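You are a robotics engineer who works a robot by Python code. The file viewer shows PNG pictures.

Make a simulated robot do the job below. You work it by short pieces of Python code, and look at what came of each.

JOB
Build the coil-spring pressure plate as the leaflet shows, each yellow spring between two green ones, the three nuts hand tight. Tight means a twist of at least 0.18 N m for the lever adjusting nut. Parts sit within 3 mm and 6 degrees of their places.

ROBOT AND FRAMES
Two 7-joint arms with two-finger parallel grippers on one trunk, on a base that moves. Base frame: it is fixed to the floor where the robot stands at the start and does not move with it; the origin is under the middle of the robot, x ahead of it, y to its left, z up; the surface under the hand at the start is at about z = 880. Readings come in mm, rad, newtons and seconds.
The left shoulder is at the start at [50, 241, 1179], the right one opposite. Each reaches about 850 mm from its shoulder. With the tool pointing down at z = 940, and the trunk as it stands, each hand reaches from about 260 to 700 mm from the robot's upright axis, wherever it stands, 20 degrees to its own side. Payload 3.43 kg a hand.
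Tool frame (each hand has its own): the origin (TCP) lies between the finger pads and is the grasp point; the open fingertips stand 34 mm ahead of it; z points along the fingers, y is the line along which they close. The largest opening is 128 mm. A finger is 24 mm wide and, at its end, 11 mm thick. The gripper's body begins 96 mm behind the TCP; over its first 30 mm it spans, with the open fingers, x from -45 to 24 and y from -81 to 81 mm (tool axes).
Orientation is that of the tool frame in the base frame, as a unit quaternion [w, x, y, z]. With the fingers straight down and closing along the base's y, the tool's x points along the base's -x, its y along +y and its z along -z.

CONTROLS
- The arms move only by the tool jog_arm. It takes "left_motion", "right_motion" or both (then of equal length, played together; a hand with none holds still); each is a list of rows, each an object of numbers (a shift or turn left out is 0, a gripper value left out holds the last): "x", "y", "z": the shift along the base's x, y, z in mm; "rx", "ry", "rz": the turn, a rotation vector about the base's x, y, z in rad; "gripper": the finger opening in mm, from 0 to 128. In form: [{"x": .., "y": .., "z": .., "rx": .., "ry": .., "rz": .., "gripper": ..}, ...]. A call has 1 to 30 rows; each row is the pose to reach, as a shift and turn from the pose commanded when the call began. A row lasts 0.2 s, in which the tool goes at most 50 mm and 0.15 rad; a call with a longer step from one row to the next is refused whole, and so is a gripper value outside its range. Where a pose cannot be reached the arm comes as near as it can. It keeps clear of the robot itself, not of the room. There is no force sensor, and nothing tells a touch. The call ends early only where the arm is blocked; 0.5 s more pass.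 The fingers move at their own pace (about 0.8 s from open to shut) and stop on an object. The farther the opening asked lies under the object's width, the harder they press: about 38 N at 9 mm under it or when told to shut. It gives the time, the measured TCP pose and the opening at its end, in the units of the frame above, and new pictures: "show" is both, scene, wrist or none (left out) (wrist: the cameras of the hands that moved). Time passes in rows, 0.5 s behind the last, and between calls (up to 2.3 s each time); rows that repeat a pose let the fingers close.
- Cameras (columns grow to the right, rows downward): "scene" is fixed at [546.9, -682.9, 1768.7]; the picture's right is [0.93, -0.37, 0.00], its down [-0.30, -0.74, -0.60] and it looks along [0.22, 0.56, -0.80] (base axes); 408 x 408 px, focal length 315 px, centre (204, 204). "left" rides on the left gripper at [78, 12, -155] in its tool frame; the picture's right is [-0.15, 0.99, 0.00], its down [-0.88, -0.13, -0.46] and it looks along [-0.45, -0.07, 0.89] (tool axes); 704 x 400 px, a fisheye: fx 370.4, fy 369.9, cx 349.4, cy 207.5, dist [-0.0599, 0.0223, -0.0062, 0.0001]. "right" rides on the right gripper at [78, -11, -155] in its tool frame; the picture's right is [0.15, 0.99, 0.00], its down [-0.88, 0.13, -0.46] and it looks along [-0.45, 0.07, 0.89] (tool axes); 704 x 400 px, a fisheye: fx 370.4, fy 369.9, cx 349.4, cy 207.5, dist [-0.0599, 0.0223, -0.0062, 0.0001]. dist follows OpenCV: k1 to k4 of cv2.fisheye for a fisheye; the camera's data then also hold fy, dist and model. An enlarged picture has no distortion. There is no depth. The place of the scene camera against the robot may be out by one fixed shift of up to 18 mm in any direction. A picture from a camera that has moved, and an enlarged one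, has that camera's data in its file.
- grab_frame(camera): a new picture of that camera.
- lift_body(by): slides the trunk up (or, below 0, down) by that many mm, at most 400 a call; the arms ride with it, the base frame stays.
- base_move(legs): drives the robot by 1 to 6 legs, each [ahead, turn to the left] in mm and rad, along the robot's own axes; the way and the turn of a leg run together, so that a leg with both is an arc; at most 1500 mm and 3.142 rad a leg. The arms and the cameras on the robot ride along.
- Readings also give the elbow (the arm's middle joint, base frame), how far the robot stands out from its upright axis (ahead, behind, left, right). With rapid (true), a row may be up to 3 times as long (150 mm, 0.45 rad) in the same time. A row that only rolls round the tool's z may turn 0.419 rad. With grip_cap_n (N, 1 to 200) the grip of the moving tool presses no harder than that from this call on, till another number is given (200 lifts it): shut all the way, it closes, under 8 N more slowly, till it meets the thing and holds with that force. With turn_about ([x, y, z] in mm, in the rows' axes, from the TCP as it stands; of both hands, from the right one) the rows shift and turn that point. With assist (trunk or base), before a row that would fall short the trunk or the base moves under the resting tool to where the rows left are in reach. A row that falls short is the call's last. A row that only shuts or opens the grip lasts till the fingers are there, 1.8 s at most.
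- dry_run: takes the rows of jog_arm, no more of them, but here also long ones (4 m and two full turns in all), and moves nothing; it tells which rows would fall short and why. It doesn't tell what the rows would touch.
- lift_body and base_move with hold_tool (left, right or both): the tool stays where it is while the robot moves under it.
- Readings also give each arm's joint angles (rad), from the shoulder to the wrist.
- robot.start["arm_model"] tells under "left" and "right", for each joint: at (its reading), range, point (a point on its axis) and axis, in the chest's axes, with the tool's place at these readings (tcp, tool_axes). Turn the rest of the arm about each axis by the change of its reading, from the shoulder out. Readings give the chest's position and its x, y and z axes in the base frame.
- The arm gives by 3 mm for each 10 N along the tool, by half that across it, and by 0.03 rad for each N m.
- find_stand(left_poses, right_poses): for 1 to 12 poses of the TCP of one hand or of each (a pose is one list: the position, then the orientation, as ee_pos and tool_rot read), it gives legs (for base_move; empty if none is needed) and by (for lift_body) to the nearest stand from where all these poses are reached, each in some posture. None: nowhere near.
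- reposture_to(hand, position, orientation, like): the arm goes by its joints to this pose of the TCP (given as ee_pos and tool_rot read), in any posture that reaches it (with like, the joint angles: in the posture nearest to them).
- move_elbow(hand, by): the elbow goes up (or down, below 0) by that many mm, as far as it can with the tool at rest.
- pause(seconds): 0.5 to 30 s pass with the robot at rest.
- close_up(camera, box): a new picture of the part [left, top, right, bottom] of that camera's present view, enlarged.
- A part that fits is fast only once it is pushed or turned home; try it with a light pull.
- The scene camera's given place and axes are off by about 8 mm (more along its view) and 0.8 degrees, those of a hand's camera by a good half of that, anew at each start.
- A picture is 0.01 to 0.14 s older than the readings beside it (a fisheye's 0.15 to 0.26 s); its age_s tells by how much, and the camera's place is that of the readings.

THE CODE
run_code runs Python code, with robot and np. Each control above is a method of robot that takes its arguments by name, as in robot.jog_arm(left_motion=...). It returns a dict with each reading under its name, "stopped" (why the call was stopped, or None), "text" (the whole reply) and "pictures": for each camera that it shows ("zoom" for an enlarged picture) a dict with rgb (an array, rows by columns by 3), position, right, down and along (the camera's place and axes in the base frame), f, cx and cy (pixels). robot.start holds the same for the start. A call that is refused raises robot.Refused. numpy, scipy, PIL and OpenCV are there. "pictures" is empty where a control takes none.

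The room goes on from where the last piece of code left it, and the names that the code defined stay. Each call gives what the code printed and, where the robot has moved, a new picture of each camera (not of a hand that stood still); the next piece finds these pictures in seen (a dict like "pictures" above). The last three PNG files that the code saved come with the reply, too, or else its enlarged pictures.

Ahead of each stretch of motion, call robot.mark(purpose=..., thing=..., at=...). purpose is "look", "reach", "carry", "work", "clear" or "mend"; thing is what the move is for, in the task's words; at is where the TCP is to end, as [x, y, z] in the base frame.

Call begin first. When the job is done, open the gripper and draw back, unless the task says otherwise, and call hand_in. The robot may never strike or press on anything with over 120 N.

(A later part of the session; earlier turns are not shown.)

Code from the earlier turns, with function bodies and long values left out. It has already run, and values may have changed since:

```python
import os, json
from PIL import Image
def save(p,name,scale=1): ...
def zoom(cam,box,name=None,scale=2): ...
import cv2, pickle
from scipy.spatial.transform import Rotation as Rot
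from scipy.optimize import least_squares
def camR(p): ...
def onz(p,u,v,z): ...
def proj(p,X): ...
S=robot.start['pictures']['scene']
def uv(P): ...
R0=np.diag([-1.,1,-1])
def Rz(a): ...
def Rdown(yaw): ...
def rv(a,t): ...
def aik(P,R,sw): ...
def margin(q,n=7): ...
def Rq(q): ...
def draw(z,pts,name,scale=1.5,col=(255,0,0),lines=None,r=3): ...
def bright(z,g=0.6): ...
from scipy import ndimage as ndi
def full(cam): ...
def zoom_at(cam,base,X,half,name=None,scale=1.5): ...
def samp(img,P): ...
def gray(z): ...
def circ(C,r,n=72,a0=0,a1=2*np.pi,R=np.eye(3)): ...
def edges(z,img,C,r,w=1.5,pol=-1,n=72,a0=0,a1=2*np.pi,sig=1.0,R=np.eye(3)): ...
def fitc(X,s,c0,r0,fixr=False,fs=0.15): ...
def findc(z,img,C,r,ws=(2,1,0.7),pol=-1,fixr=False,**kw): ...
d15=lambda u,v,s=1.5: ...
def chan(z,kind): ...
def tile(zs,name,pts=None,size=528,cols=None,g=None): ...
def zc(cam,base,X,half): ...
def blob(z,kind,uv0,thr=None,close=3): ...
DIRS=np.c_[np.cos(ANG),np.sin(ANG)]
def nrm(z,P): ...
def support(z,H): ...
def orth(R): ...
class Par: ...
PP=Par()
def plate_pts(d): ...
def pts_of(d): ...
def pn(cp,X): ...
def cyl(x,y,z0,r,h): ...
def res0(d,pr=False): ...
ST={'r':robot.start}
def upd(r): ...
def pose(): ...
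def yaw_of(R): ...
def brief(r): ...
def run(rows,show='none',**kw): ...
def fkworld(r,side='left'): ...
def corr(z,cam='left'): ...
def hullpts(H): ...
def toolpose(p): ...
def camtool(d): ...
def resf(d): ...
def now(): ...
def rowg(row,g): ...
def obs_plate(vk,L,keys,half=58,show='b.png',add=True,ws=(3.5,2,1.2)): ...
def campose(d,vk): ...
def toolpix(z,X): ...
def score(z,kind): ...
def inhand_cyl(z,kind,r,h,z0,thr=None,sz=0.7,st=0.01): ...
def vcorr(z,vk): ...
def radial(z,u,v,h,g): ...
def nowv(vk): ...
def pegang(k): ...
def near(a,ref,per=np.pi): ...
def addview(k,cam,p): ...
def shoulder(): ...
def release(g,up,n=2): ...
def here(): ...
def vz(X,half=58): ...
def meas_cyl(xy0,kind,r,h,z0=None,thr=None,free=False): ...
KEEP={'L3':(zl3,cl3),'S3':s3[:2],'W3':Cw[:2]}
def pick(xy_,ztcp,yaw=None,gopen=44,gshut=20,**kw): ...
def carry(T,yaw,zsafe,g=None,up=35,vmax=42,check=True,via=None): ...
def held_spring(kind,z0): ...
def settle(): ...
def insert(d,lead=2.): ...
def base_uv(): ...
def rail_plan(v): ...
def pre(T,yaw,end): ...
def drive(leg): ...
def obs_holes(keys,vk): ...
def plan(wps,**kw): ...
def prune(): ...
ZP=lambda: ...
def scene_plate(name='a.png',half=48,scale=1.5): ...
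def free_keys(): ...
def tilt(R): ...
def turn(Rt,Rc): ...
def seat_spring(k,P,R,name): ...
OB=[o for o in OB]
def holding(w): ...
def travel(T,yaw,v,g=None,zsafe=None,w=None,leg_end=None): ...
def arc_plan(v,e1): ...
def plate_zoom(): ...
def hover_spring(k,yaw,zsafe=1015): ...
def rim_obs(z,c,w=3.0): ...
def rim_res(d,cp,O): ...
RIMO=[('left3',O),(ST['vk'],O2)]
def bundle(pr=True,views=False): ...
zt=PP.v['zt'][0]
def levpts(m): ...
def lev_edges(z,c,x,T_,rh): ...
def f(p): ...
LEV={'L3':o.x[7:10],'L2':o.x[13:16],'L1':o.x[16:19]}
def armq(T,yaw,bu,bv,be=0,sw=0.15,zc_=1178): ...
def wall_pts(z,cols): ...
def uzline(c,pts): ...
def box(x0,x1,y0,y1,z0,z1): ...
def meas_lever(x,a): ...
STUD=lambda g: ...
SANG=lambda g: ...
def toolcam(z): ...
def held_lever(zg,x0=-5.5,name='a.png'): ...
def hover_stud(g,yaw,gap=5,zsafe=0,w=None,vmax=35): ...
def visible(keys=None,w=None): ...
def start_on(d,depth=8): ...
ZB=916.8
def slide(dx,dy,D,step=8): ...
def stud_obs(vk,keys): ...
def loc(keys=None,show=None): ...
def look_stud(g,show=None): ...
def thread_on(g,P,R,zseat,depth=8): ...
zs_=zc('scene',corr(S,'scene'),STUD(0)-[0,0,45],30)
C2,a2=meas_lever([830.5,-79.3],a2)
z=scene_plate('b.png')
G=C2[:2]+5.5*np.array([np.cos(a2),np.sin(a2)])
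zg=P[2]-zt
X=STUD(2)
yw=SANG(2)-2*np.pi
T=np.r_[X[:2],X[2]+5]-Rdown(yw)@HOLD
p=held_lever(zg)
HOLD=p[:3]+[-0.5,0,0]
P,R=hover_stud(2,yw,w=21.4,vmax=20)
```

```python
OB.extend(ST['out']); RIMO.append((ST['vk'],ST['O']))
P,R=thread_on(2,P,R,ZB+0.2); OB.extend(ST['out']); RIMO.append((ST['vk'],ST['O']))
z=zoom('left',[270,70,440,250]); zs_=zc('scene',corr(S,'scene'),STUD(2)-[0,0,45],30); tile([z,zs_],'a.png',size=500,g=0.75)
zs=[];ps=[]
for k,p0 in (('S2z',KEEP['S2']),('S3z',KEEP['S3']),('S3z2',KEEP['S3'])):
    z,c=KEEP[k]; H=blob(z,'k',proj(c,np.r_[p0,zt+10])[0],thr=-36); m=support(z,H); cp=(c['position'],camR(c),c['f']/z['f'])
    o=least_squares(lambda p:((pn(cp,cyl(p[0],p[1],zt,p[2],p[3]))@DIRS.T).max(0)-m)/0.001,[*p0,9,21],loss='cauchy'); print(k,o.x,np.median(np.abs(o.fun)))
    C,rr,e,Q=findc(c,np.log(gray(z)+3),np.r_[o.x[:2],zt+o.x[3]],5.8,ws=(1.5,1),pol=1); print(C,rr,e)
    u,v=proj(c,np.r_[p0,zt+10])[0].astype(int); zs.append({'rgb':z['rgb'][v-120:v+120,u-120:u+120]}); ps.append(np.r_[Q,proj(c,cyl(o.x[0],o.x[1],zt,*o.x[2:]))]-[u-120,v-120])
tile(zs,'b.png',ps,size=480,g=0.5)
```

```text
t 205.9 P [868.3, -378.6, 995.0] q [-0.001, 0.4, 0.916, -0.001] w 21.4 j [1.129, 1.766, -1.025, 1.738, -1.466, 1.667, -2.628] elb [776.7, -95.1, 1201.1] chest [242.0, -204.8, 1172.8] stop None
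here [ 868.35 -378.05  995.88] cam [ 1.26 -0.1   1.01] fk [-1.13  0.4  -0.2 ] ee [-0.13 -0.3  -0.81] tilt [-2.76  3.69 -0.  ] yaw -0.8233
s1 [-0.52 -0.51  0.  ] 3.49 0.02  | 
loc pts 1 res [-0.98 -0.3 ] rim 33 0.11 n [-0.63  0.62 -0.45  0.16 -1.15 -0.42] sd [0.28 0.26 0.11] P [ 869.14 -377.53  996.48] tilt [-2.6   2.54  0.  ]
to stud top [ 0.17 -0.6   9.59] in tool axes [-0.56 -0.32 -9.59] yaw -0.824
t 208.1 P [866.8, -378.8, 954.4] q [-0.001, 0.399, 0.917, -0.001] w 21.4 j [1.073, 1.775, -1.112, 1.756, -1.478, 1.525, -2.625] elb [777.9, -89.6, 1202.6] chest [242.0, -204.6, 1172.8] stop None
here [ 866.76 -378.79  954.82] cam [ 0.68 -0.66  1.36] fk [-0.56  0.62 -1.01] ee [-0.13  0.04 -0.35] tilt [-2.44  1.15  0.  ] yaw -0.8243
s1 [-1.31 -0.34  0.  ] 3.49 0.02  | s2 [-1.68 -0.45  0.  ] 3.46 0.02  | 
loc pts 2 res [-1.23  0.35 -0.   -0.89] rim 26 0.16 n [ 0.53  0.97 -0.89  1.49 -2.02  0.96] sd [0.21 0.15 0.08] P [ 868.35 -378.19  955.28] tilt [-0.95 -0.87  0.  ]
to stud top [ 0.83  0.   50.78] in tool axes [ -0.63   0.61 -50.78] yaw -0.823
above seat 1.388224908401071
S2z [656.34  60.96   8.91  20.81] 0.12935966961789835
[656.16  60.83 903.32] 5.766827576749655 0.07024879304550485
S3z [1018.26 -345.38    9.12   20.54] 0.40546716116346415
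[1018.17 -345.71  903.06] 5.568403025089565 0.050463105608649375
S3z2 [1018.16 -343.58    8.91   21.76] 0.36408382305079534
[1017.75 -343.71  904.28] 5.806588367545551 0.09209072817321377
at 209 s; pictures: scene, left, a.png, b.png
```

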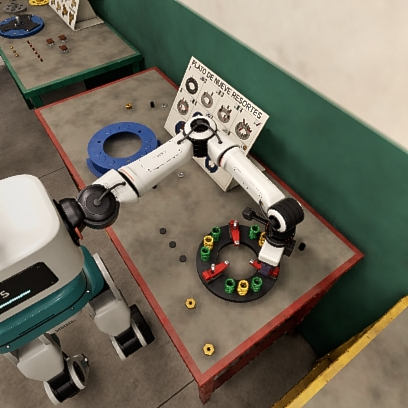

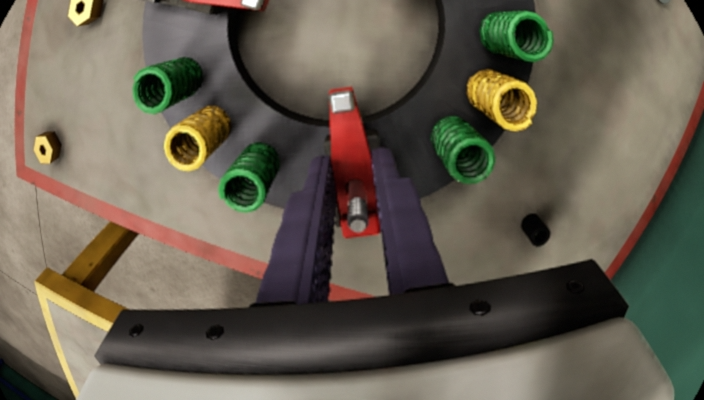

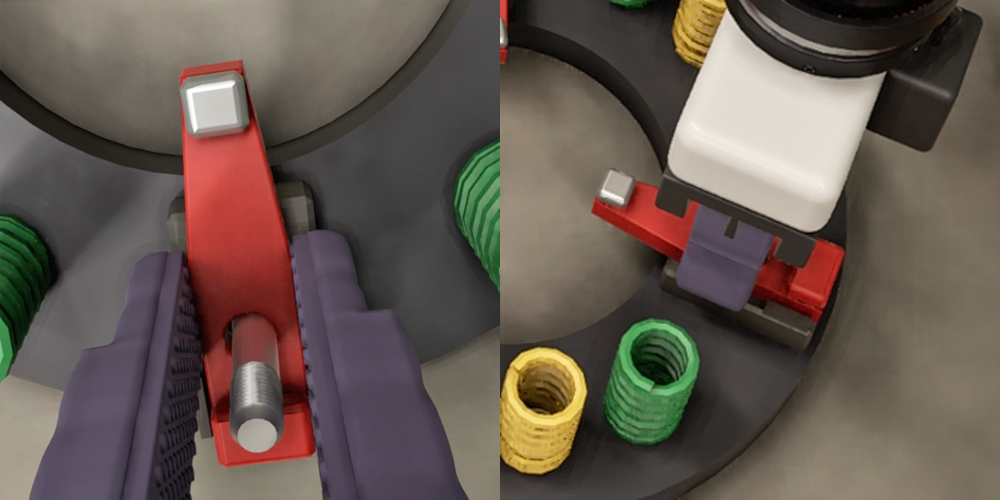

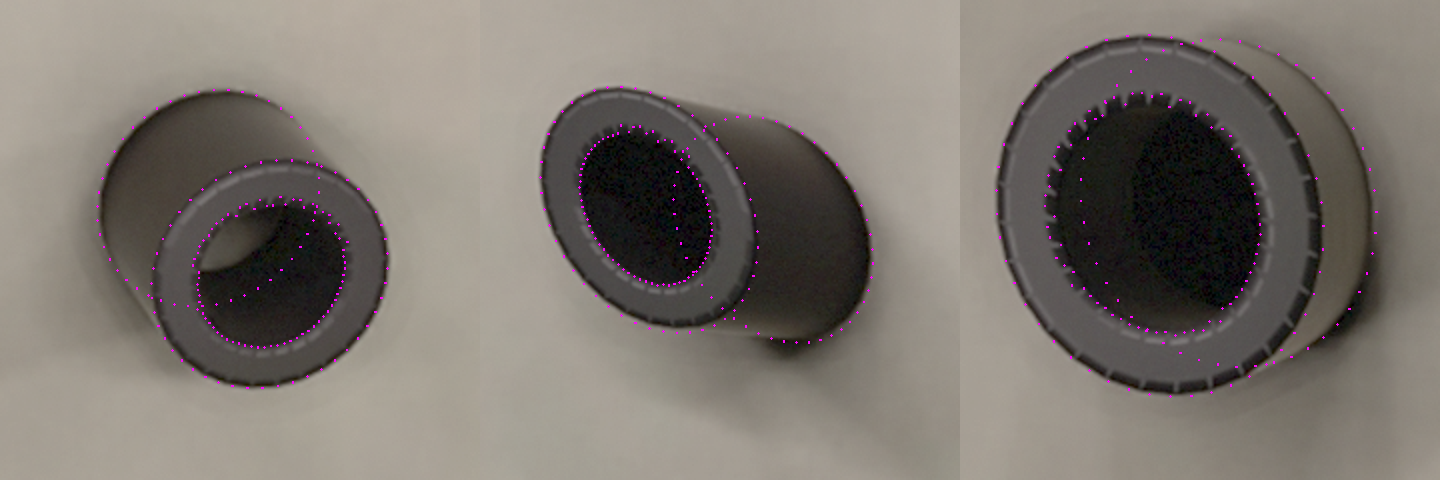

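```python
robot.mark(purpose='clear',thing='release lever',at=[X[0],X[1],1020])
run([dict(gripper=37.)]); P,R=here()
S3=np.array([1018.2,-344.5]); robot.mark(purpose='reach',thing='sleeve',at=[*S3,925])
r=carry(np.r_[S3,965],-0.3,1020,up=58); settle(); P,R=here()
SH_,SR=21.3,8.95
def meas_sleeve(p0,name='a.png'):
    z,c=vz(np.r_[p0[:2],zt+12]); H=blob(z,'k',proj(c,np.r_[p0[:2],zt+10])[0],thr=-36); m=support(z,H); cp=campose(PP.v,ST['vk'])
    o=least_squares(lambda p:((pn(cp,cyl(p[0],p[1],zt,SR,SH_))@DIRS.T).max(0)-m)/0.001,p0[:2],loss='cauchy')
    C,rr,e,Q=findc(c,np.log(gray(z)+3),np.r_[o.x,zt+SH_],5.75,ws=(1.5,1),pol=1); print('sleeve hull',o.x,np.round(np.median(np.abs(o.fun)),2),'hole',C,round(rr,2),round(e,2))
    tile([z],name,[np.r_[Q,proj(c,cyl(*o.x,zt,SR,SH_))]],size=500,g=0.6); return (C[:2]+o.x)/2
s3=meas_sleeve(S3); z=scene_plate('b.png')
```

```text
t 209.4 P [866.3, -378.7, 955.8] q [-0.001, 0.399, 0.917, -0.001] w 37.3 j [1.073, 1.773, -1.11, 1.756, -1.478, 1.527, -2.625] elb [778.9, -92.3, 1202.2] chest [241.9, -204.8, 1172.8] stop None
here [ 866.36 -379.25  955.43] cam [ 0.99 -0.75  0.77] fk [-0.76  0.14 -1.21] ee [-0.23  0.61  0.44] tilt [-2.75  1.06  0.  ] yaw -0.8245
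t 211.9 P [1019.6, -342.8, 962.8] q [-0.001, 0.15, 0.989, -0.004] w 37.3 j [1.009, 1.573, -0.915, 1.023, -1.611, 1.649, -2.66] elb [794.5, -144.8, 1174.9] chest [241.9, -204.7, 1172.8] stop None
here [1019.57 -343.2   962.89] cam [0.8  0.06 0.58] fk [-0.66 -0.32 -0.45] ee [-0.14  0.26 -0.12] tilt [-7.33  2.2   0.  ] yaw -0.3041
sleeve hull [1016.8  -344.74] 0.31 hole [1016.41 -344.77  903.82] 5.79 0.07
at 212 s; pictures: scene, left, a.png, b.png
```

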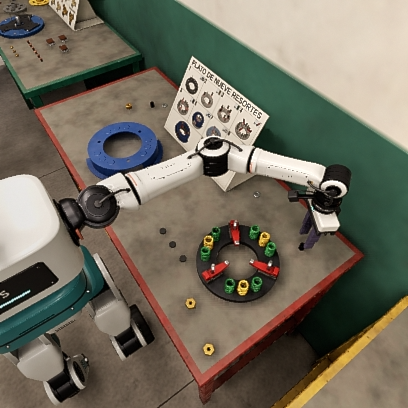

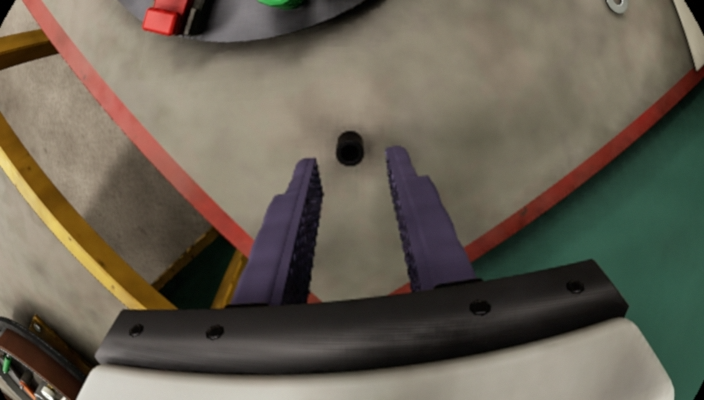

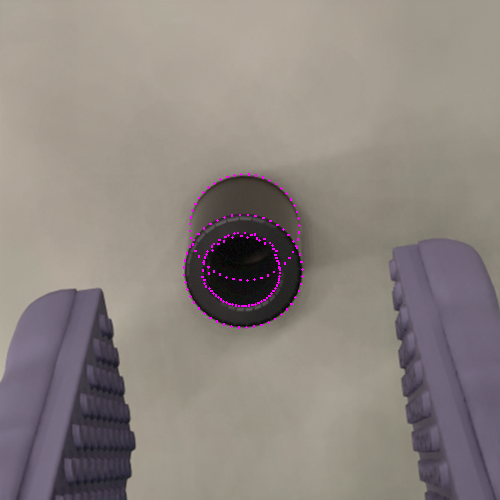

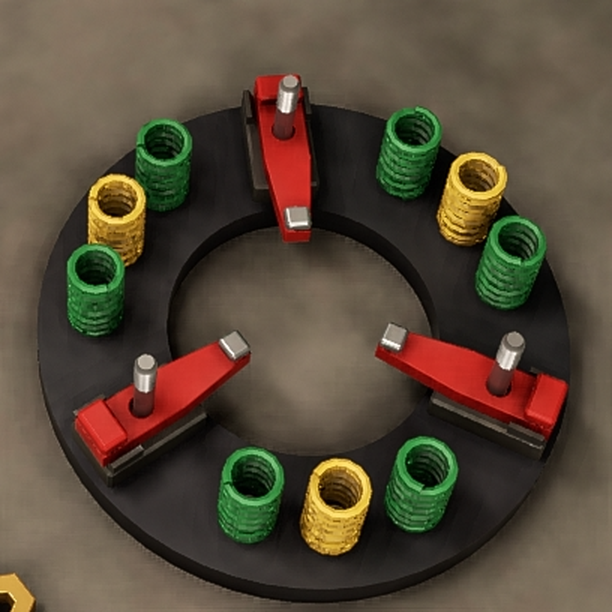

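```python
LM=np.array([-28,15.5,54.2,10.9,5.9,12,6])
def check_levers():
    for g in range(3):
        X=STUD(g); z=zc('scene',corr(S,'scene'),X-[0,0,45],30); c=corr(z,'scene'); a=SANG(g)+np.pi
        H=blob(z,'r',proj(c,X-[0,0,45])[0],close=8); m=support(z,H); cp=campose(PP.v,'scene0')
        o=least_squares(lambda p:np.r_[((pn(cp,levpts(LM)@Rz(a+p[1]).T+[X[0]+p[2],X[1]+p[3],p[0]])@DIRS.T).max(0)-m)/0.0007,p[2:]/0.3],[ZB,0,0,0],loss='cauchy'); print('lever',g,o.x[0].round(2),np.degrees(o.x[1]).round(1),o.x[2:],np.median(np.abs(o.fun)).round(2))
check_levers()
P,R=pick(s3,zt+42.5,gopen=37,gshut=7); zg=P[2]-zt; holding(17.6)
HOLD=np.array([0,0,zg]); X=STUD(2); robot.mark(purpose='carry',thing='sleeve',at=[X[0],X[1],972])
T=np.r_[X[:2],X[2]+6]-Rdown(-0.3)@HOLD
carry(T,-0.3,1024); holding(17.6); settle(); now()
z=zoom('left',[297,115,413,231]); draw(bright(z,0.55),proj(toolcam(z),cyl(0,0,zg-SH_,SR,SH_)),'a.png',1.2,r=1)
```

```text
lever 0 915.47 0.4 [-0.   -1.07] 0.58
lever 1 913.01 -1.3 [-0.31  0.07] 0.57
lever 2 914.21 0.9 [ 0.03 -0.97] 0.48
t 214.1 P [1019.6, -344.2, 925.8] q [0.0, 0.15, 0.989, -0.003] w 16.3 j [0.932, 1.573, -0.977, 1.03, -1.541, 1.529, -2.651] elb [795.1, -143.6, 1173.8] chest [241.9, -204.8, 1172.8] stop None
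here [1018.81 -344.78  925.82] cam [0.02 0.35 0.22] fk [-0.63 -0.9  -0.27] ee [0.61 0.55 0.05] tilt [-5.45  3.15 -0.  ] yaw -0.3038
t 216.3 P [872.7, -383.3, 1018.2] q [0.0, 0.15, 0.989, -0.002] w 6.8 j [1.084, 1.735, -0.897, 1.689, -1.468, 1.749, -2.119] elb [783.2, -101.6, 1199.3] chest [242.6, -205.3, 1169.9] stop None
Traceback (most recent call last):
  File "code78", line 12, in <module>
    carry(T,-0.3,1024); holding(17.6); settle(); now()
                        ~~~~~~~^^^^^^
  File "code48", line 4, in holding
    ww=ST['r']['left_width']; assert abs(ww-w)<1.6, 'part lost: width %s'%ww
                                     ^^^^^^^^^^^^^
AssertionError: part lost: width 6.8
at 216 s; pictures: scene, left, 596_zoom.png, 597_zoom.png, 598_zoom.png
```

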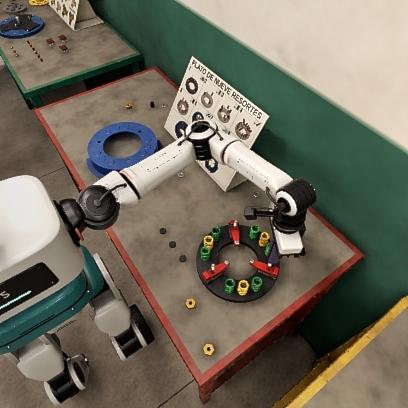

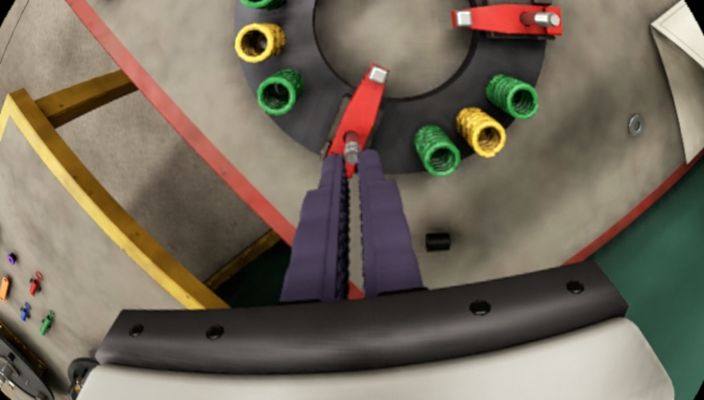

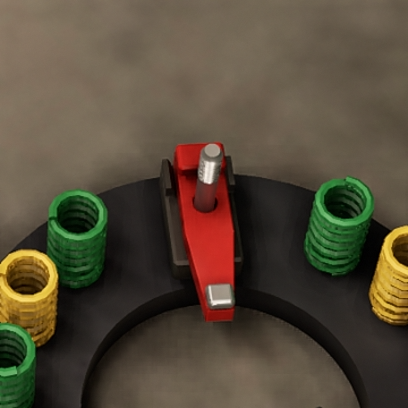

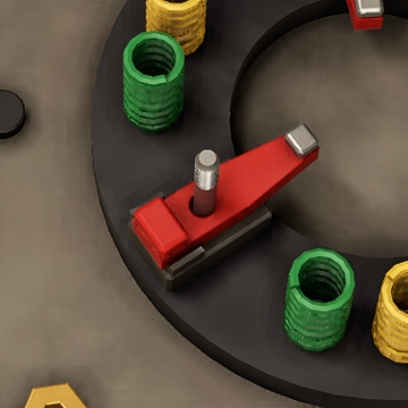

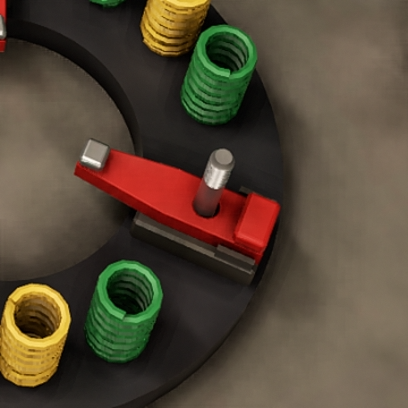

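```python
P,R=loc(); Lc=vcorr(ST['L'],ST['vk']); X0=onz(Lc,438,241,zt+9); print(X0,uv(X0))
def lying(p,r=SR,h=SH_):
    A=Rz(p[2])@Rot.from_euler('y',np.pi/2).as_matrix(); return cyl(0,0,-h/2,r,h)@A.T+[p[0],p[1],zt+r]
def meas_lying(X0,a0=None,name='a.png',thr=-30):
    z,c=vz(X0,58); H=blob(z,'k',proj(c,X0)[0],thr=thr); m=support(z,H); cp=campose(PP.v,ST['vk'])
    os_=[least_squares(lambda p:((pn(cp,lying(p))@DIRS.T).max(0)-m)/0.0015,[X0[0],X0[1],a],loss='cauchy') for a in ([a0] if a0 is not None else np.arange(0,3.1,0.5))]
    o=min(os_,key=lambda o:o.cost); print('lying',o.x,np.median(np.abs(o.fun)),[np.round(x.cost,1) for x in os_])
    draw(bright(z,0.55),proj(c,lying(o.x)),name,1.2,r=1); return o.x
sl=meas_lying(X0)
z=zc('scene',corr(S,'scene'),X0,34); save(bright(z,0.7),'b.png',1.5)
```

```text
here [ 873.21 -383.44 1018.21] cam [0.86 0.18 0.5 ] fk [-0.18 -0.28 -0.56] ee [-0.68  0.11  0.06] tilt [-6.43 -0.27  0.01] yaw -0.3036
s0 [-2.44 -2.19  0.  ] 3.45 0.03  | 
loc pts 1 res [-0.53 -1.32] rim 47 0.08 n [ 0.88  0.49  1.96  0.13 -2.75  1.44] sd [0.3  0.29 0.11] P [ 875.44 -382.65 1020.86] tilt [-6.3  -3.03  0.01]
[1009.12 -357.26  891.52] [ 894.69 -587.79]
lying [1010.18 -357.24    1.2 ] 0.5661125243196508 [np.float64(22.6), np.float64(12.6), np.float64(12.6), np.float64(13.2), np.float64(12.6), np.float64(23.6), np.float64(25.4)]
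at 216 s; pictures: a.png, b.png
```

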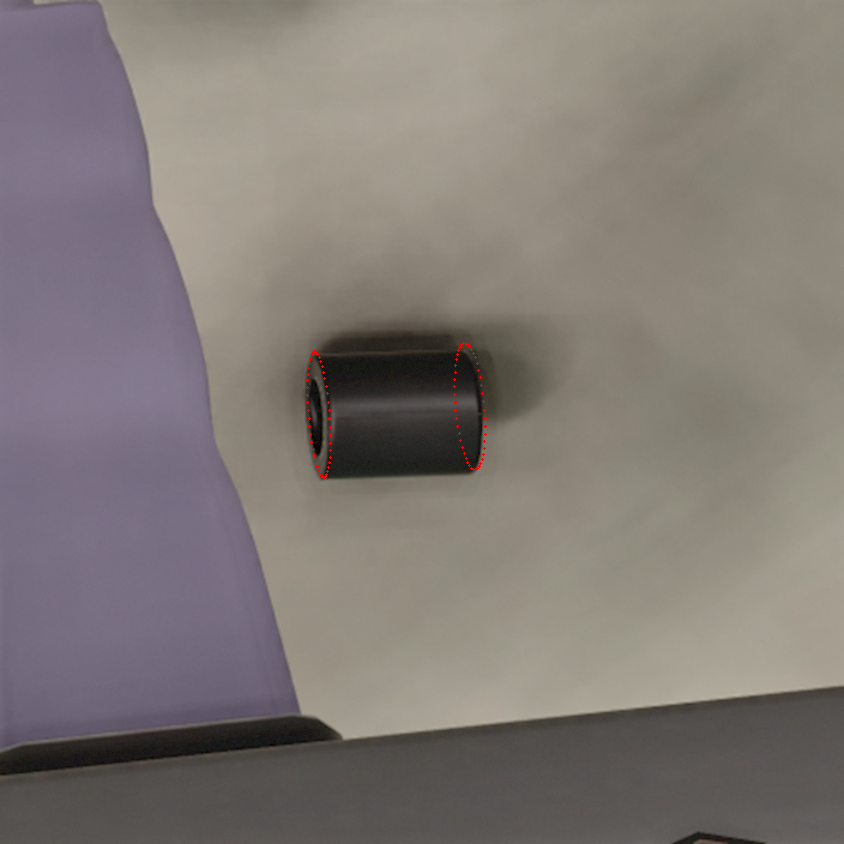

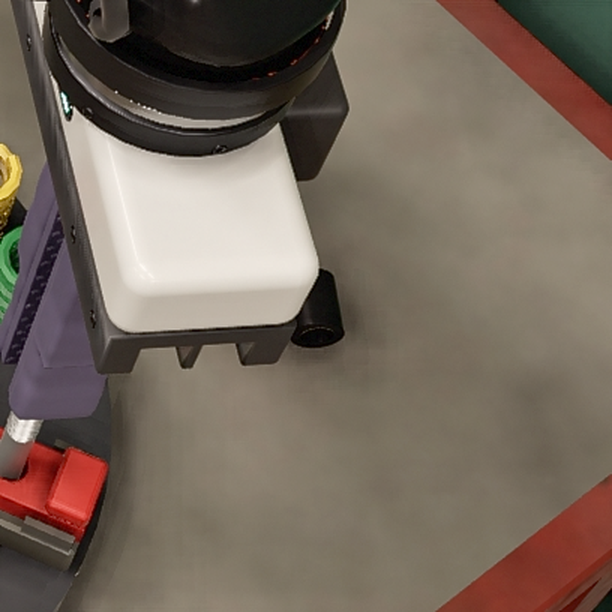

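```python
import glob
fs=sorted(glob.glob('pics/*_left.json'),key=lambda f:int(os.path.basename(f).split('_')[0]))
ims=[]
for f in fs[-8:]:
    j=json.load(open(f)); print(f,j['position'])
f=[f for f in fs if abs(json.load(open(f))['position'][2]-1081)<3 and json.load(open(f))['position'][0]>920][-1]
im=Image.open(f.replace('.json','.png')).convert('RGB').crop((290,120,420,230)).resize((1040,880),Image.BICUBIC)
Image.fromarray((255*(np.array(im)/255.)**0.55).astype(np.uint8)).save('a.png')
```

```text
pics/580_left.json [823.4, -314.2, 1111.0]
pics/586_left.json [823.4, -314.2, 1111.0]
pics/588_left.json [823.3, -314.7, 1111.0]
pics/592_left.json [950.1, -307.7, 1118.3]
pics/595_left.json [950.1, -307.7, 1118.3]
pics/600_left.json [948.7, -309.3, 1081.0]
pics/603_left.json [803.4, -348.0, 1173.4]
pics/604_left.json [803.4, -348.0, 1173.4]
at 216 s; pictures: a.png
```

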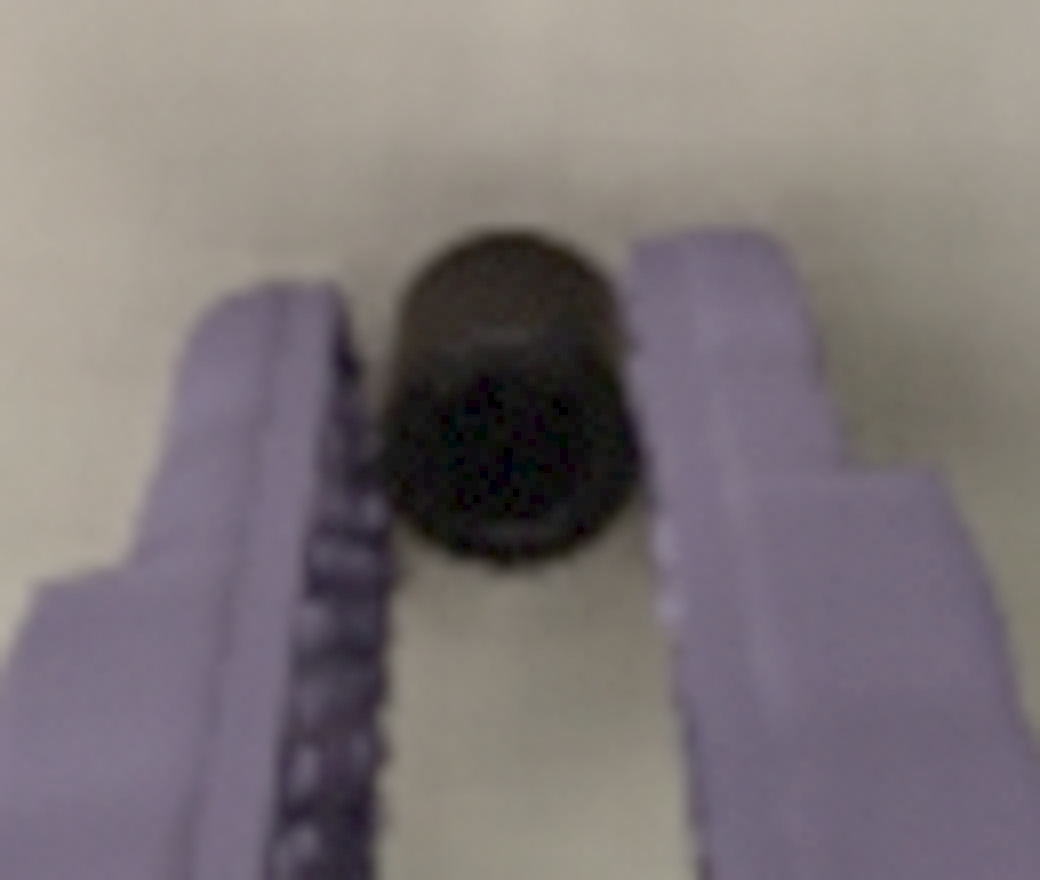

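```python
def Ry(b): return Rot.from_euler('y',b).as_matrix()
def Rlean(f,b): return Rz(f)@Ry(b)@R0
def armR(T,Rt,sw=0.15):
    r=ST['r']; A=np.array(r['chest axes']).T; o=aik(A.T@(np.array(T)-r['chest position']),A.T@Rt,sw)
    return None if o is None else (max(o[0],key=lambda q:margin(q,6)+(0.3 if 0.3<q[0]<2.2 else 0)),A@o[1]+r['chest position'])
fa_=sl[2]; av=np.array([np.cos(fa_),np.sin(fa_),0]); b0=np.radians(-40)
Rp=Rlean(fa_,b0); tip=np.r_[sl[:2],zt+8.8]+6*av; Tp=tip-34*Rp[:,2]
for sw in (0,0.3,0.6): print('pick',sw,armR(Tp,Rp,sw),'pre',armR(Tp+[0,0,40],Rp,sw))
Rq_=Rlean(fa_,b0+np.pi/2); cen=Rp.T@(np.r_[sl[:2],zt+9]-Tp); print('centre in tool',cen)
for zc_ in (990,952):
    for sw in (0,0.3,0.6): print('place',sw,armR(np.r_[STUD(2)[:2],zc_]-Rq_@cen,Rq_,sw))
def rows_to(keys,vmax=35,wmax=0.13,acc=12,g=None,blend=25):
    """keys: list of (TCP, rotation) in the base frame; turns are from the measured pose"""
    P,R=nowv(ST['vk']); return plan([(T-P,Rot.from_matrix(Rt@R.T).as_rotvec(),g if i==0 else None) for i,(T,Rt) in enumerate(keys)],vmax=vmax,wmax=wmax,acc=acc,blend=blend)
P,R=nowv(ST['vk']); H0=Tp+[0,0,32]
rows=rows_to([(np.r_[(P[:2]*0.35+H0[:2]*0.65),1015],Rlean(0.75,b0*0.5)),(H0,Rp)],g=40); print(len(rows),robot.dry_run(left_motion=rows)['text'])
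```

```text
pick 0 (array([ 1.26,  1.18, -1.34,  0.94, -2.17,  1.9 , -0.93]), array([ 791.02, -259.94, 1133.33])) pre (array([ 1.43,  1.21, -1.46,  0.97, -2.15,  1.97, -0.95]), array([ 793.48, -256.48, 1153.71]))
pick 0.3 (array([ 1.61,  1.17, -1.93,  0.94, -1.89,  1.78, -0.86]), array([ 791.72, -266.9 , 1168.4 ])) pre (array([ 1.79,  1.18, -2.07,  0.97, -1.86,  1.84, -0.89]), array([ 792.07, -262.22, 1190.26]))
pick 0.6 (array([ 1.87,  1.1 , -2.44,  0.94, -1.62,  1.65, -0.84]), array([ 786.32, -282.05, 1200.33])) pre (array([ 2.03,  1.09, -2.56,  0.97, -1.59,  1.7 , -0.87]), array([ 784.53, -276.58, 1223.55]))
centre in tool [ 4.47 -0.   29.99]
place 0 (array([ 1.61,  2.12, -1.62,  1.57, -0.76,  1.25, -1.31]), array([ 722.61,    6.55, 1163.55]))
place 0.3 (array([ 1.21,  2.12, -1.5 ,  1.57, -0.47,  1.12, -1.5 ]), array([ 724.34,   -2.4 , 1222.87]))
place 0.6 (array([ 0.82,  2.15, -1.39,  1.57, -0.16,  1.06, -1.73]), array([ 726.19,  -28.48, 1276.9 ]))
place 0 (array([ 1.72,  2.12, -1.78,  1.55, -0.8 ,  1.21, -1.36]), array([ 722.56,    5.06, 1144.01]))
place 0.3 (array([ 1.32,  2.09, -1.65,  1.55, -0.51,  1.08, -1.55]), array([ 729.1 ,   -3.74, 1202.57]))
place 0.6 (array([ 0.9 ,  2.09, -1.5 ,  1.55, -0.18,  1.01, -1.78]), array([ 735.33,  -29.56, 1255.89]))
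16 every row is in reach
at 216 s; pictures: scene
```

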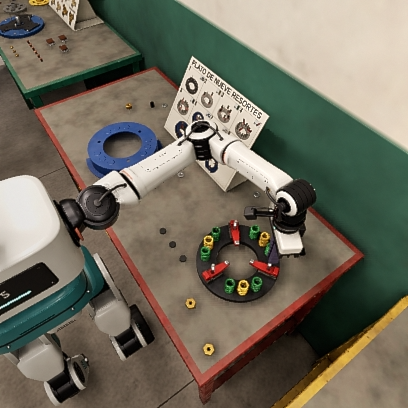

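```python
robot.mark(purpose='mend',thing='sleeve',at=[float(x) for x in Tp])
run(rows); settle(); P,R=here(); print(Rot.from_matrix(R@Rp.T).as_rotvec()*1e3,P-H0)
sl2=meas_lying(np.r_[sl[:2],zt+9],sl[2],thr=-34)
z=zc('scene',corr(S,'scene'),np.r_[sl[:2],900],40); c=corr(z,'scene'); draw(bright(z,0.7),proj(c,lying(sl2)),'b.png',1.5,r=1)
```

```text
t 220.0 P [1001.8, -373.5, 947.3] q [0.279, -0.53, 0.778, 0.191] w 40.0 j [1.201, 1.183, -1.133, 0.967, -2.293, 2.004, -0.979] elb [791.9, -257.9, 1132.7] chest [242.5, -204.0, 1173.1] stop None
here [1002.54 -373.15  947.61] cam [ 1.62 -0.01  0.33] fk [-0.91  0.64 -0.07] ee [-0.71 -0.63 -0.26] tilt [ 644.42 -252.25   -0.36] yaw 1.1963
[-5.3   3.19 -1.18] [-1.86 -1.15 -1.75]
lying [1010.64 -362.18    1.33] 1.0410618308606123 [np.float64(14.7)]
at 220 s; pictures: scene, left, a.png, b.png
```

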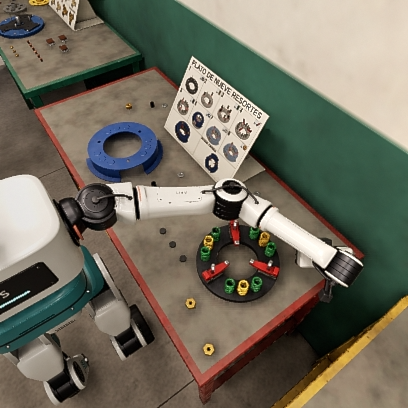

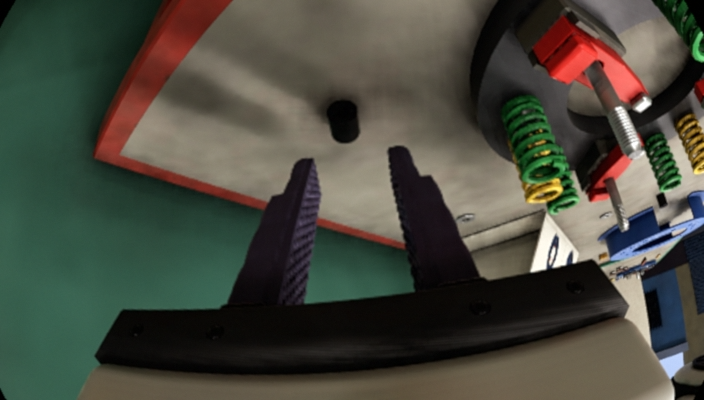

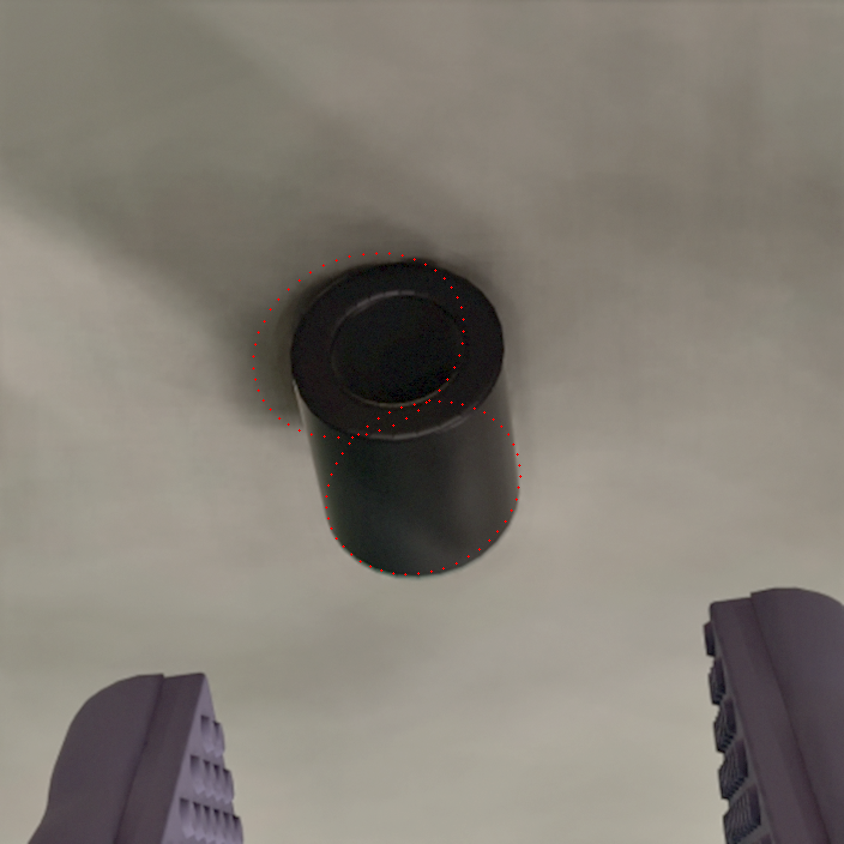

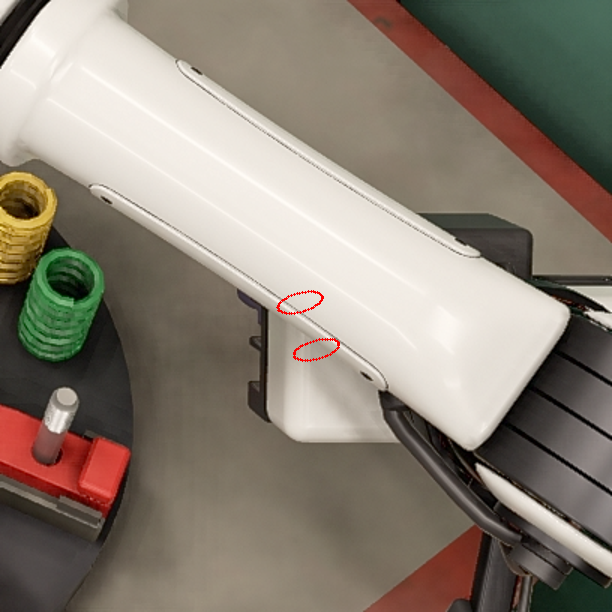

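```python
z,c=vz(np.r_[sl[:2],zt+9],58); img=np.log(ndi.gaussian_filter(gray(z),0.8)+4)
def cyl3(C,axis,r,s,n=48):
    axis=axis/np.linalg.norm(axis); e1=np.cross(axis,[0.01,0.02,1]) if abs(axis[2])<0.9 else np.cross(axis,[0,1,0]); e1/=np.linalg.norm(e1); e2=np.cross(axis,e1)
    t=np.linspace(0,2*np.pi,n,endpoint=False); return C+s*axis+r*(np.cos(t)[:,None]*e1+np.sin(t)[:,None]*e2)
def dist_poly(Q,pts):
    return np.array([cv2.pointPolygonTest(Q.astype(np.float32),(float(u),float(v)),True) for u,v in pts])
near_=[d15(u,v,1.2) for u,v in [(291,356),(504,346),(405,263),(390,441),(475,290),(318,298),(470,411),(320,419)]]
far_=[d15(u,v,1.2) for u,v in [(415,576),(327,505),(519,478),(360,560),(490,548)]]
def f(p):
    ax=np.array([np.cos(p[3]),np.sin(p[3]),0]); return np.r_[dist_poly(proj(c,cyl3(p[:3],ax,8.9,-10.3,180)),near_),dist_poly(proj(c,cyl3(p[:3],ax,8.9,10.3,180)),far_)]
o=least_squares(f,[*sl[:2],zt+9,1.2],diff_step=None,x_scale=[1,1,1,0.01],jac=lambda p:np.array([(f(p+h)-f(p-h))/(2*h.sum()) for h in np.diag([.05,.05,.05,.003])]).T,loss='soft_l1'); print(o.x,o.fun,sl)
ax=np.array([np.cos(o.x[3]),np.sin(o.x[3]),0]); draw(bright(z,0.55),proj(c,np.r_[cyl3(o.x[:3],ax,8.9,-10.3),cyl3(o.x[:3],ax,8.9,10.3)]),'a.png',1.2,r=1); sl3=o.x
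```

```text
[1010.75 -358.4   889.75    1.18] [ 0.25 -1.15 -1.1  -0.38  1.29 -0.53 -0.12 -0.43 -0.01  0.89  0.32 -0.04  0.57] [1010.18 -357.24    1.2 ]
at 220 s; pictures: a.png
```

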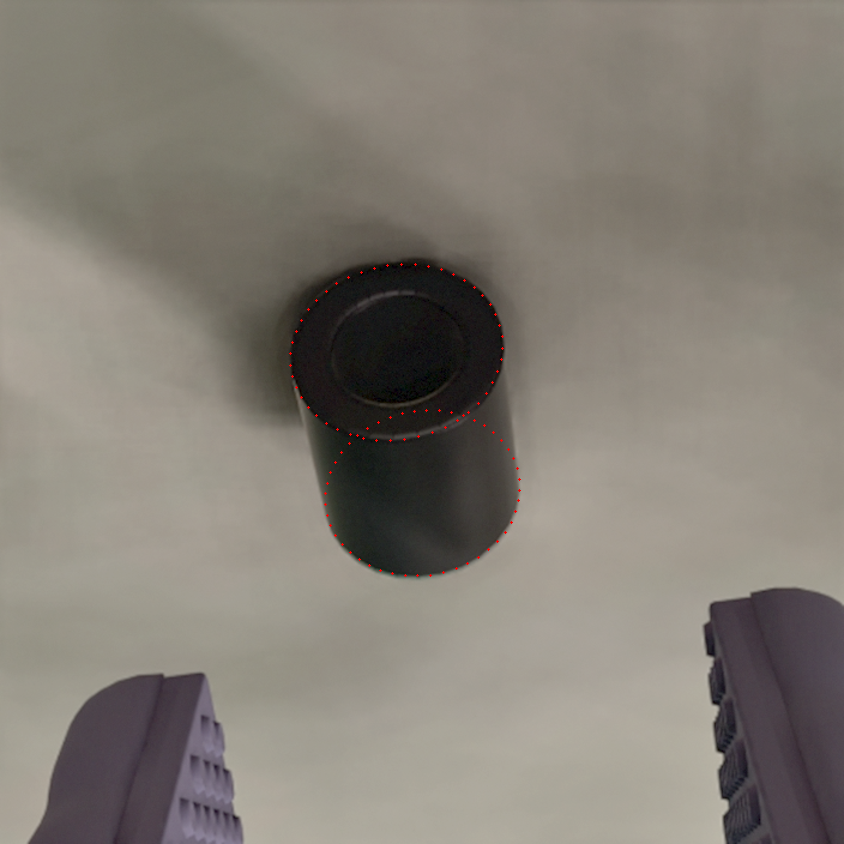

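```python
cen_w=np.array([1010.3,-359.4,890.5]); tip=cen_w+6*av+[0,0,-0.2]; Tp=tip-34*R[:,2]; d=Tp-P; print(d)
rows=plan([([d[0],d[1],d[2]*0.45],None,None),(d,None,None)],vmax=14,acc=7); rows+=[rowg(rows[-1],12.5)]
run(rows); settle(); P,R=here(); Rg=R.copy(); Pg=P.copy()
z=zoom('left',[297,110,413,226]); ct=toolcam(z); ax_t=R.T@av; cen=R.T@(cen_w-P); print(cen,ax_t)
draw(bright(z,0.5),proj(ct,np.r_[cyl3(cen,ax_t,8.9,-10.3),cyl3(cen,ax_t,8.9,10.3)]),'a.png',1.2,r=1)
```

```text
[  2.04  -0.86 -31.14]
t 222.5 P [1001.4, -372.6, 915.7] q [0.278, -0.533, 0.776, 0.192] w 17.2 j [1.141, 1.159, -1.14, 0.927, -2.269, 1.936, -0.946] elb [787.3, -262.5, 1124.9] chest [242.5, -204.1, 1173.1] stop None
here [1002.2  -373.17  915.47] cam [ 1.  -0.3  0.3] fk [-0.23 -0.09 -0.48] ee [-0.77  0.38  0.18] tilt [ 649.22 -247.26   -0.36] yaw 1.2055
[ 3.88 -2.67 29.27] [-0.77 -0.01  0.64]
at 223 s; pictures: scene, left, a.png
```

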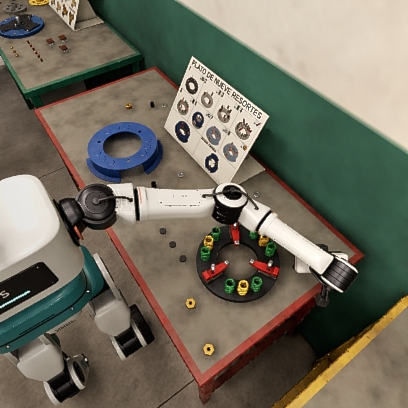

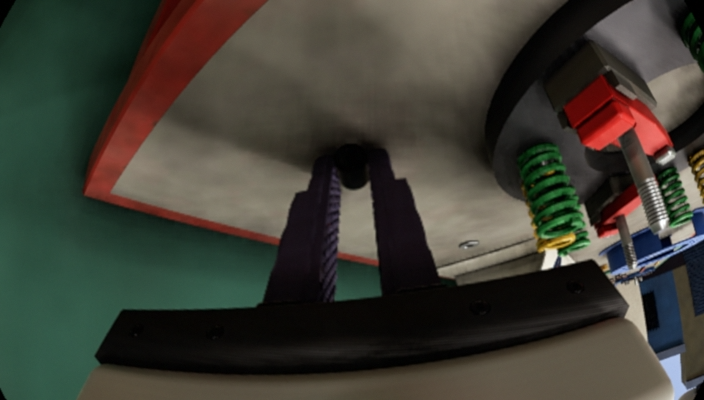

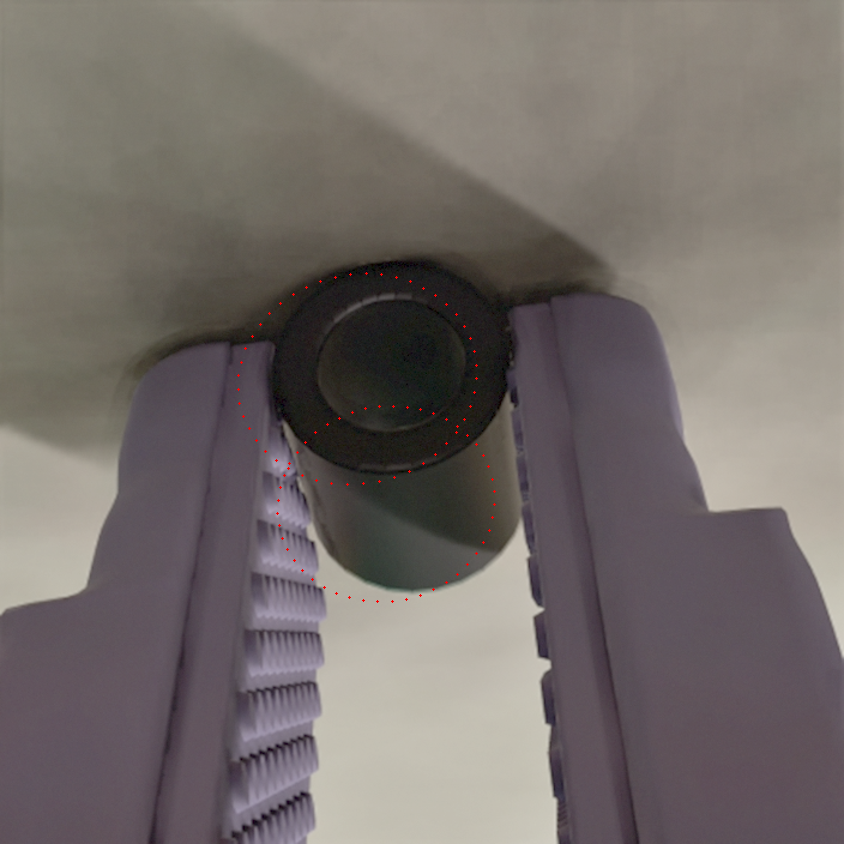

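```python
cen=np.array([4.4,0,29.6]); b1=np.arctan2(-ax_t[0],ax_t[2]); X=STUD(2); print(np.degrees(b1))
Rs_=Rlean(1.25,b1); K=lambda C,Rt:(np.array(C)-Rt@cen,Rt)
keys=[(P+[0,0,35],R),K([985,-366,995],Rlean(1.2,-0.3)),K([925,-374,1008],Rlean(1.22,0.4)),K([X[0]+8,X[1],1005],Rs_),K([X[0],X[1],X[2]+8+10.5],Rs_)]
rows=rows_to(keys,vmax=30,wmax=0.12); t=robot.dry_run(left_motion=rows)['text']; print(len(rows),t); assert t.startswith('every')
robot.mark(purpose='mend',thing='sleeve',at=[float(x) for x in keys[-1][0]])
run(rows); holding(17.2); settle(); now(); P,R=loc(show='b.png')
z=zoom('left',[297,110,413,226]); ct=toolcam(z); c=vcorr(z,ST['vk']); ax_t[1]=0
draw(bright(z,0.5),np.r_[proj(ct,np.r_[cyl3(cen,ax_t,8.9,-10.3),cyl3(cen,ax_t,8.9,10.3)]),proj(c,circ(X,3.5,16))],'a.png',1.2,r=1); print(R@ax_t,P+R@cen-X)
```

```text
50.19638416689045
17 every row is in reach
t 226.7 P [882.7, -360.8, 1002.5] q [-0.343, -0.53, 0.735, -0.249] w 17.2 j [1.712, 2.154, -1.679, 1.616, -0.838, 1.213, -1.237] elb [715.9, 12.0, 1151.3] chest [242.2, -204.6, 1175.3] stop None
here [ 883.21 -360.32 1002.75] cam [ 0.68 -0.03 -0.55] fk [-0.44  0.39  0.33] ee [-0.24 -0.36  0.22] tilt [-827.37  269.15   -1.74] yaw 1.252
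s1 [0.67 0.14 0.  ] 3.47 0.02  | 
loc pts 1 res [ 1.27 -1.3 ] rim 23 0.1 n [-0.63  0.09  1.36 -0.05 -0.74 -0.27] sd [0.49 0.34 0.44] P [ 883.36 -360.26 1003.55] tilt [-827.33  268.68   -2.05]
[ 0.01  0.   -1.  ] [ 1.46 -1.28 18.66]
at 227 s; pictures: scene, left, b.png, a.png
```

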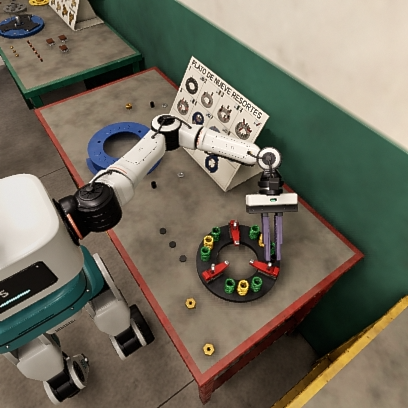

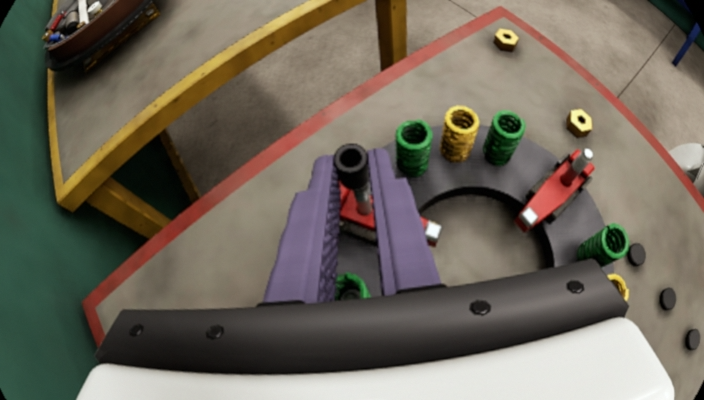

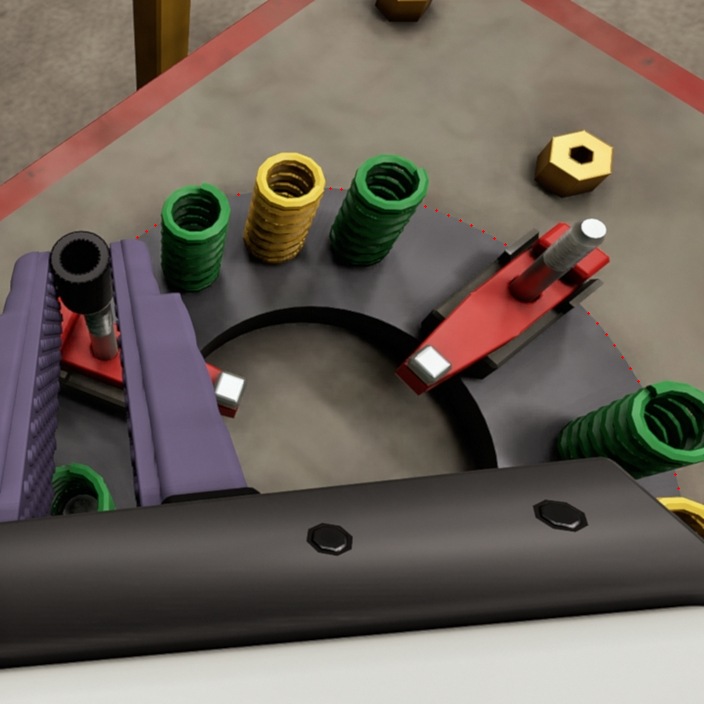

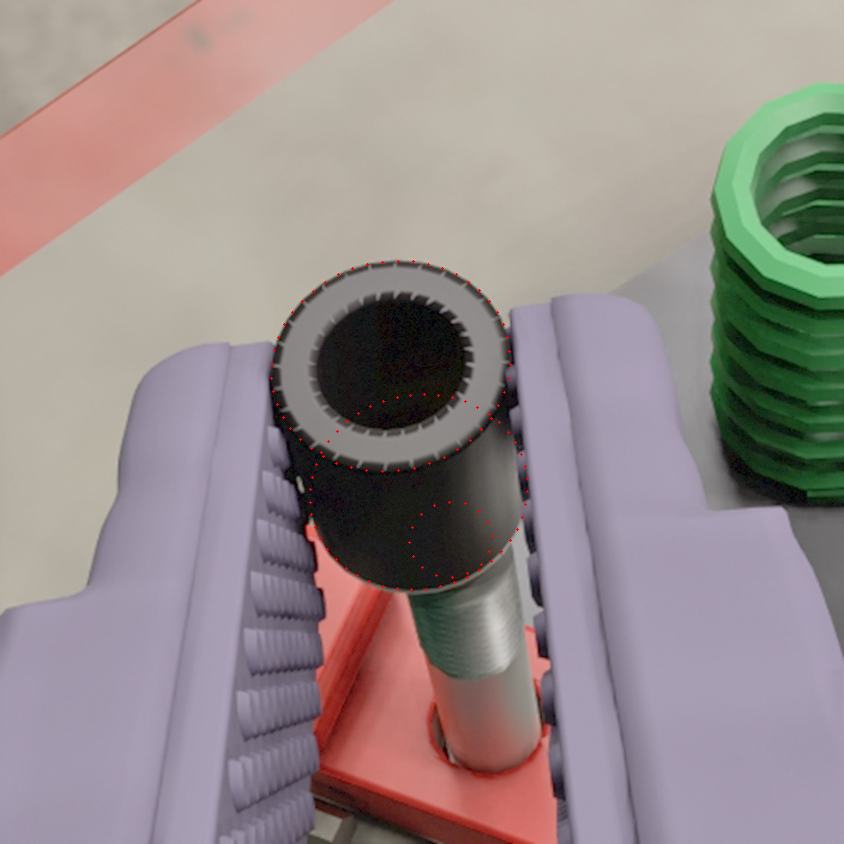

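```python
brief(ST['r']); P,R=nowv(ST['vk']); X=STUD(2); axw=R@ax_t; Cw_=P+R@cen
print('axis',np.array2string(axw,precision=4),'bottom - stud top',Cw_+10.5*axw-X)
z=zoom('left',[297,130,413,246]); ct=toolcam(z); c=vcorr(z,ST['vk'])
pts=np.r_[proj(ct,np.r_[cyl3(cen,ax_t,8.9,-10.3),cyl3(cen,ax_t,8.9,10.3)]),proj(c,circ([X[0],X[1],ZB+12],5,40)),proj(c,circ([X[0],X[1],X[2]-3],5,24))]
draw(bright(z,0.5),pts,'a.png',1.2,r=1,col=(0,255,0))
zs_=zc('scene',corr(S,'scene'),X+[0,0,5],20); cs_=corr(zs_,'scene')
draw(bright(zs_,0.6),np.r_[proj(cs_,circ(X,3.5,24)),proj(cs_,np.r_[cyl3(Cw_,axw,8.9,-10.3),cyl3(Cw_,axw,8.9,10.3)])],'b.png',1.8,r=1,col=(0,255,0))
```

```text
t 227.2 P [882.9, -360.6, 1002.8] q [-0.342, -0.531, 0.734, -0.249] w 17.2 j [1.712, 2.154, -1.677, 1.614, -0.84, 1.215, -1.237] elb [716.8, 15.7, 1150.3] chest [242.1, -204.6, 1175.3] stop None
axis [ 0.0064  0.0044 -0.9999] bottom - stud top [ 1.53 -1.23  8.16]
at 227 s; pictures: a.png, b.png
```

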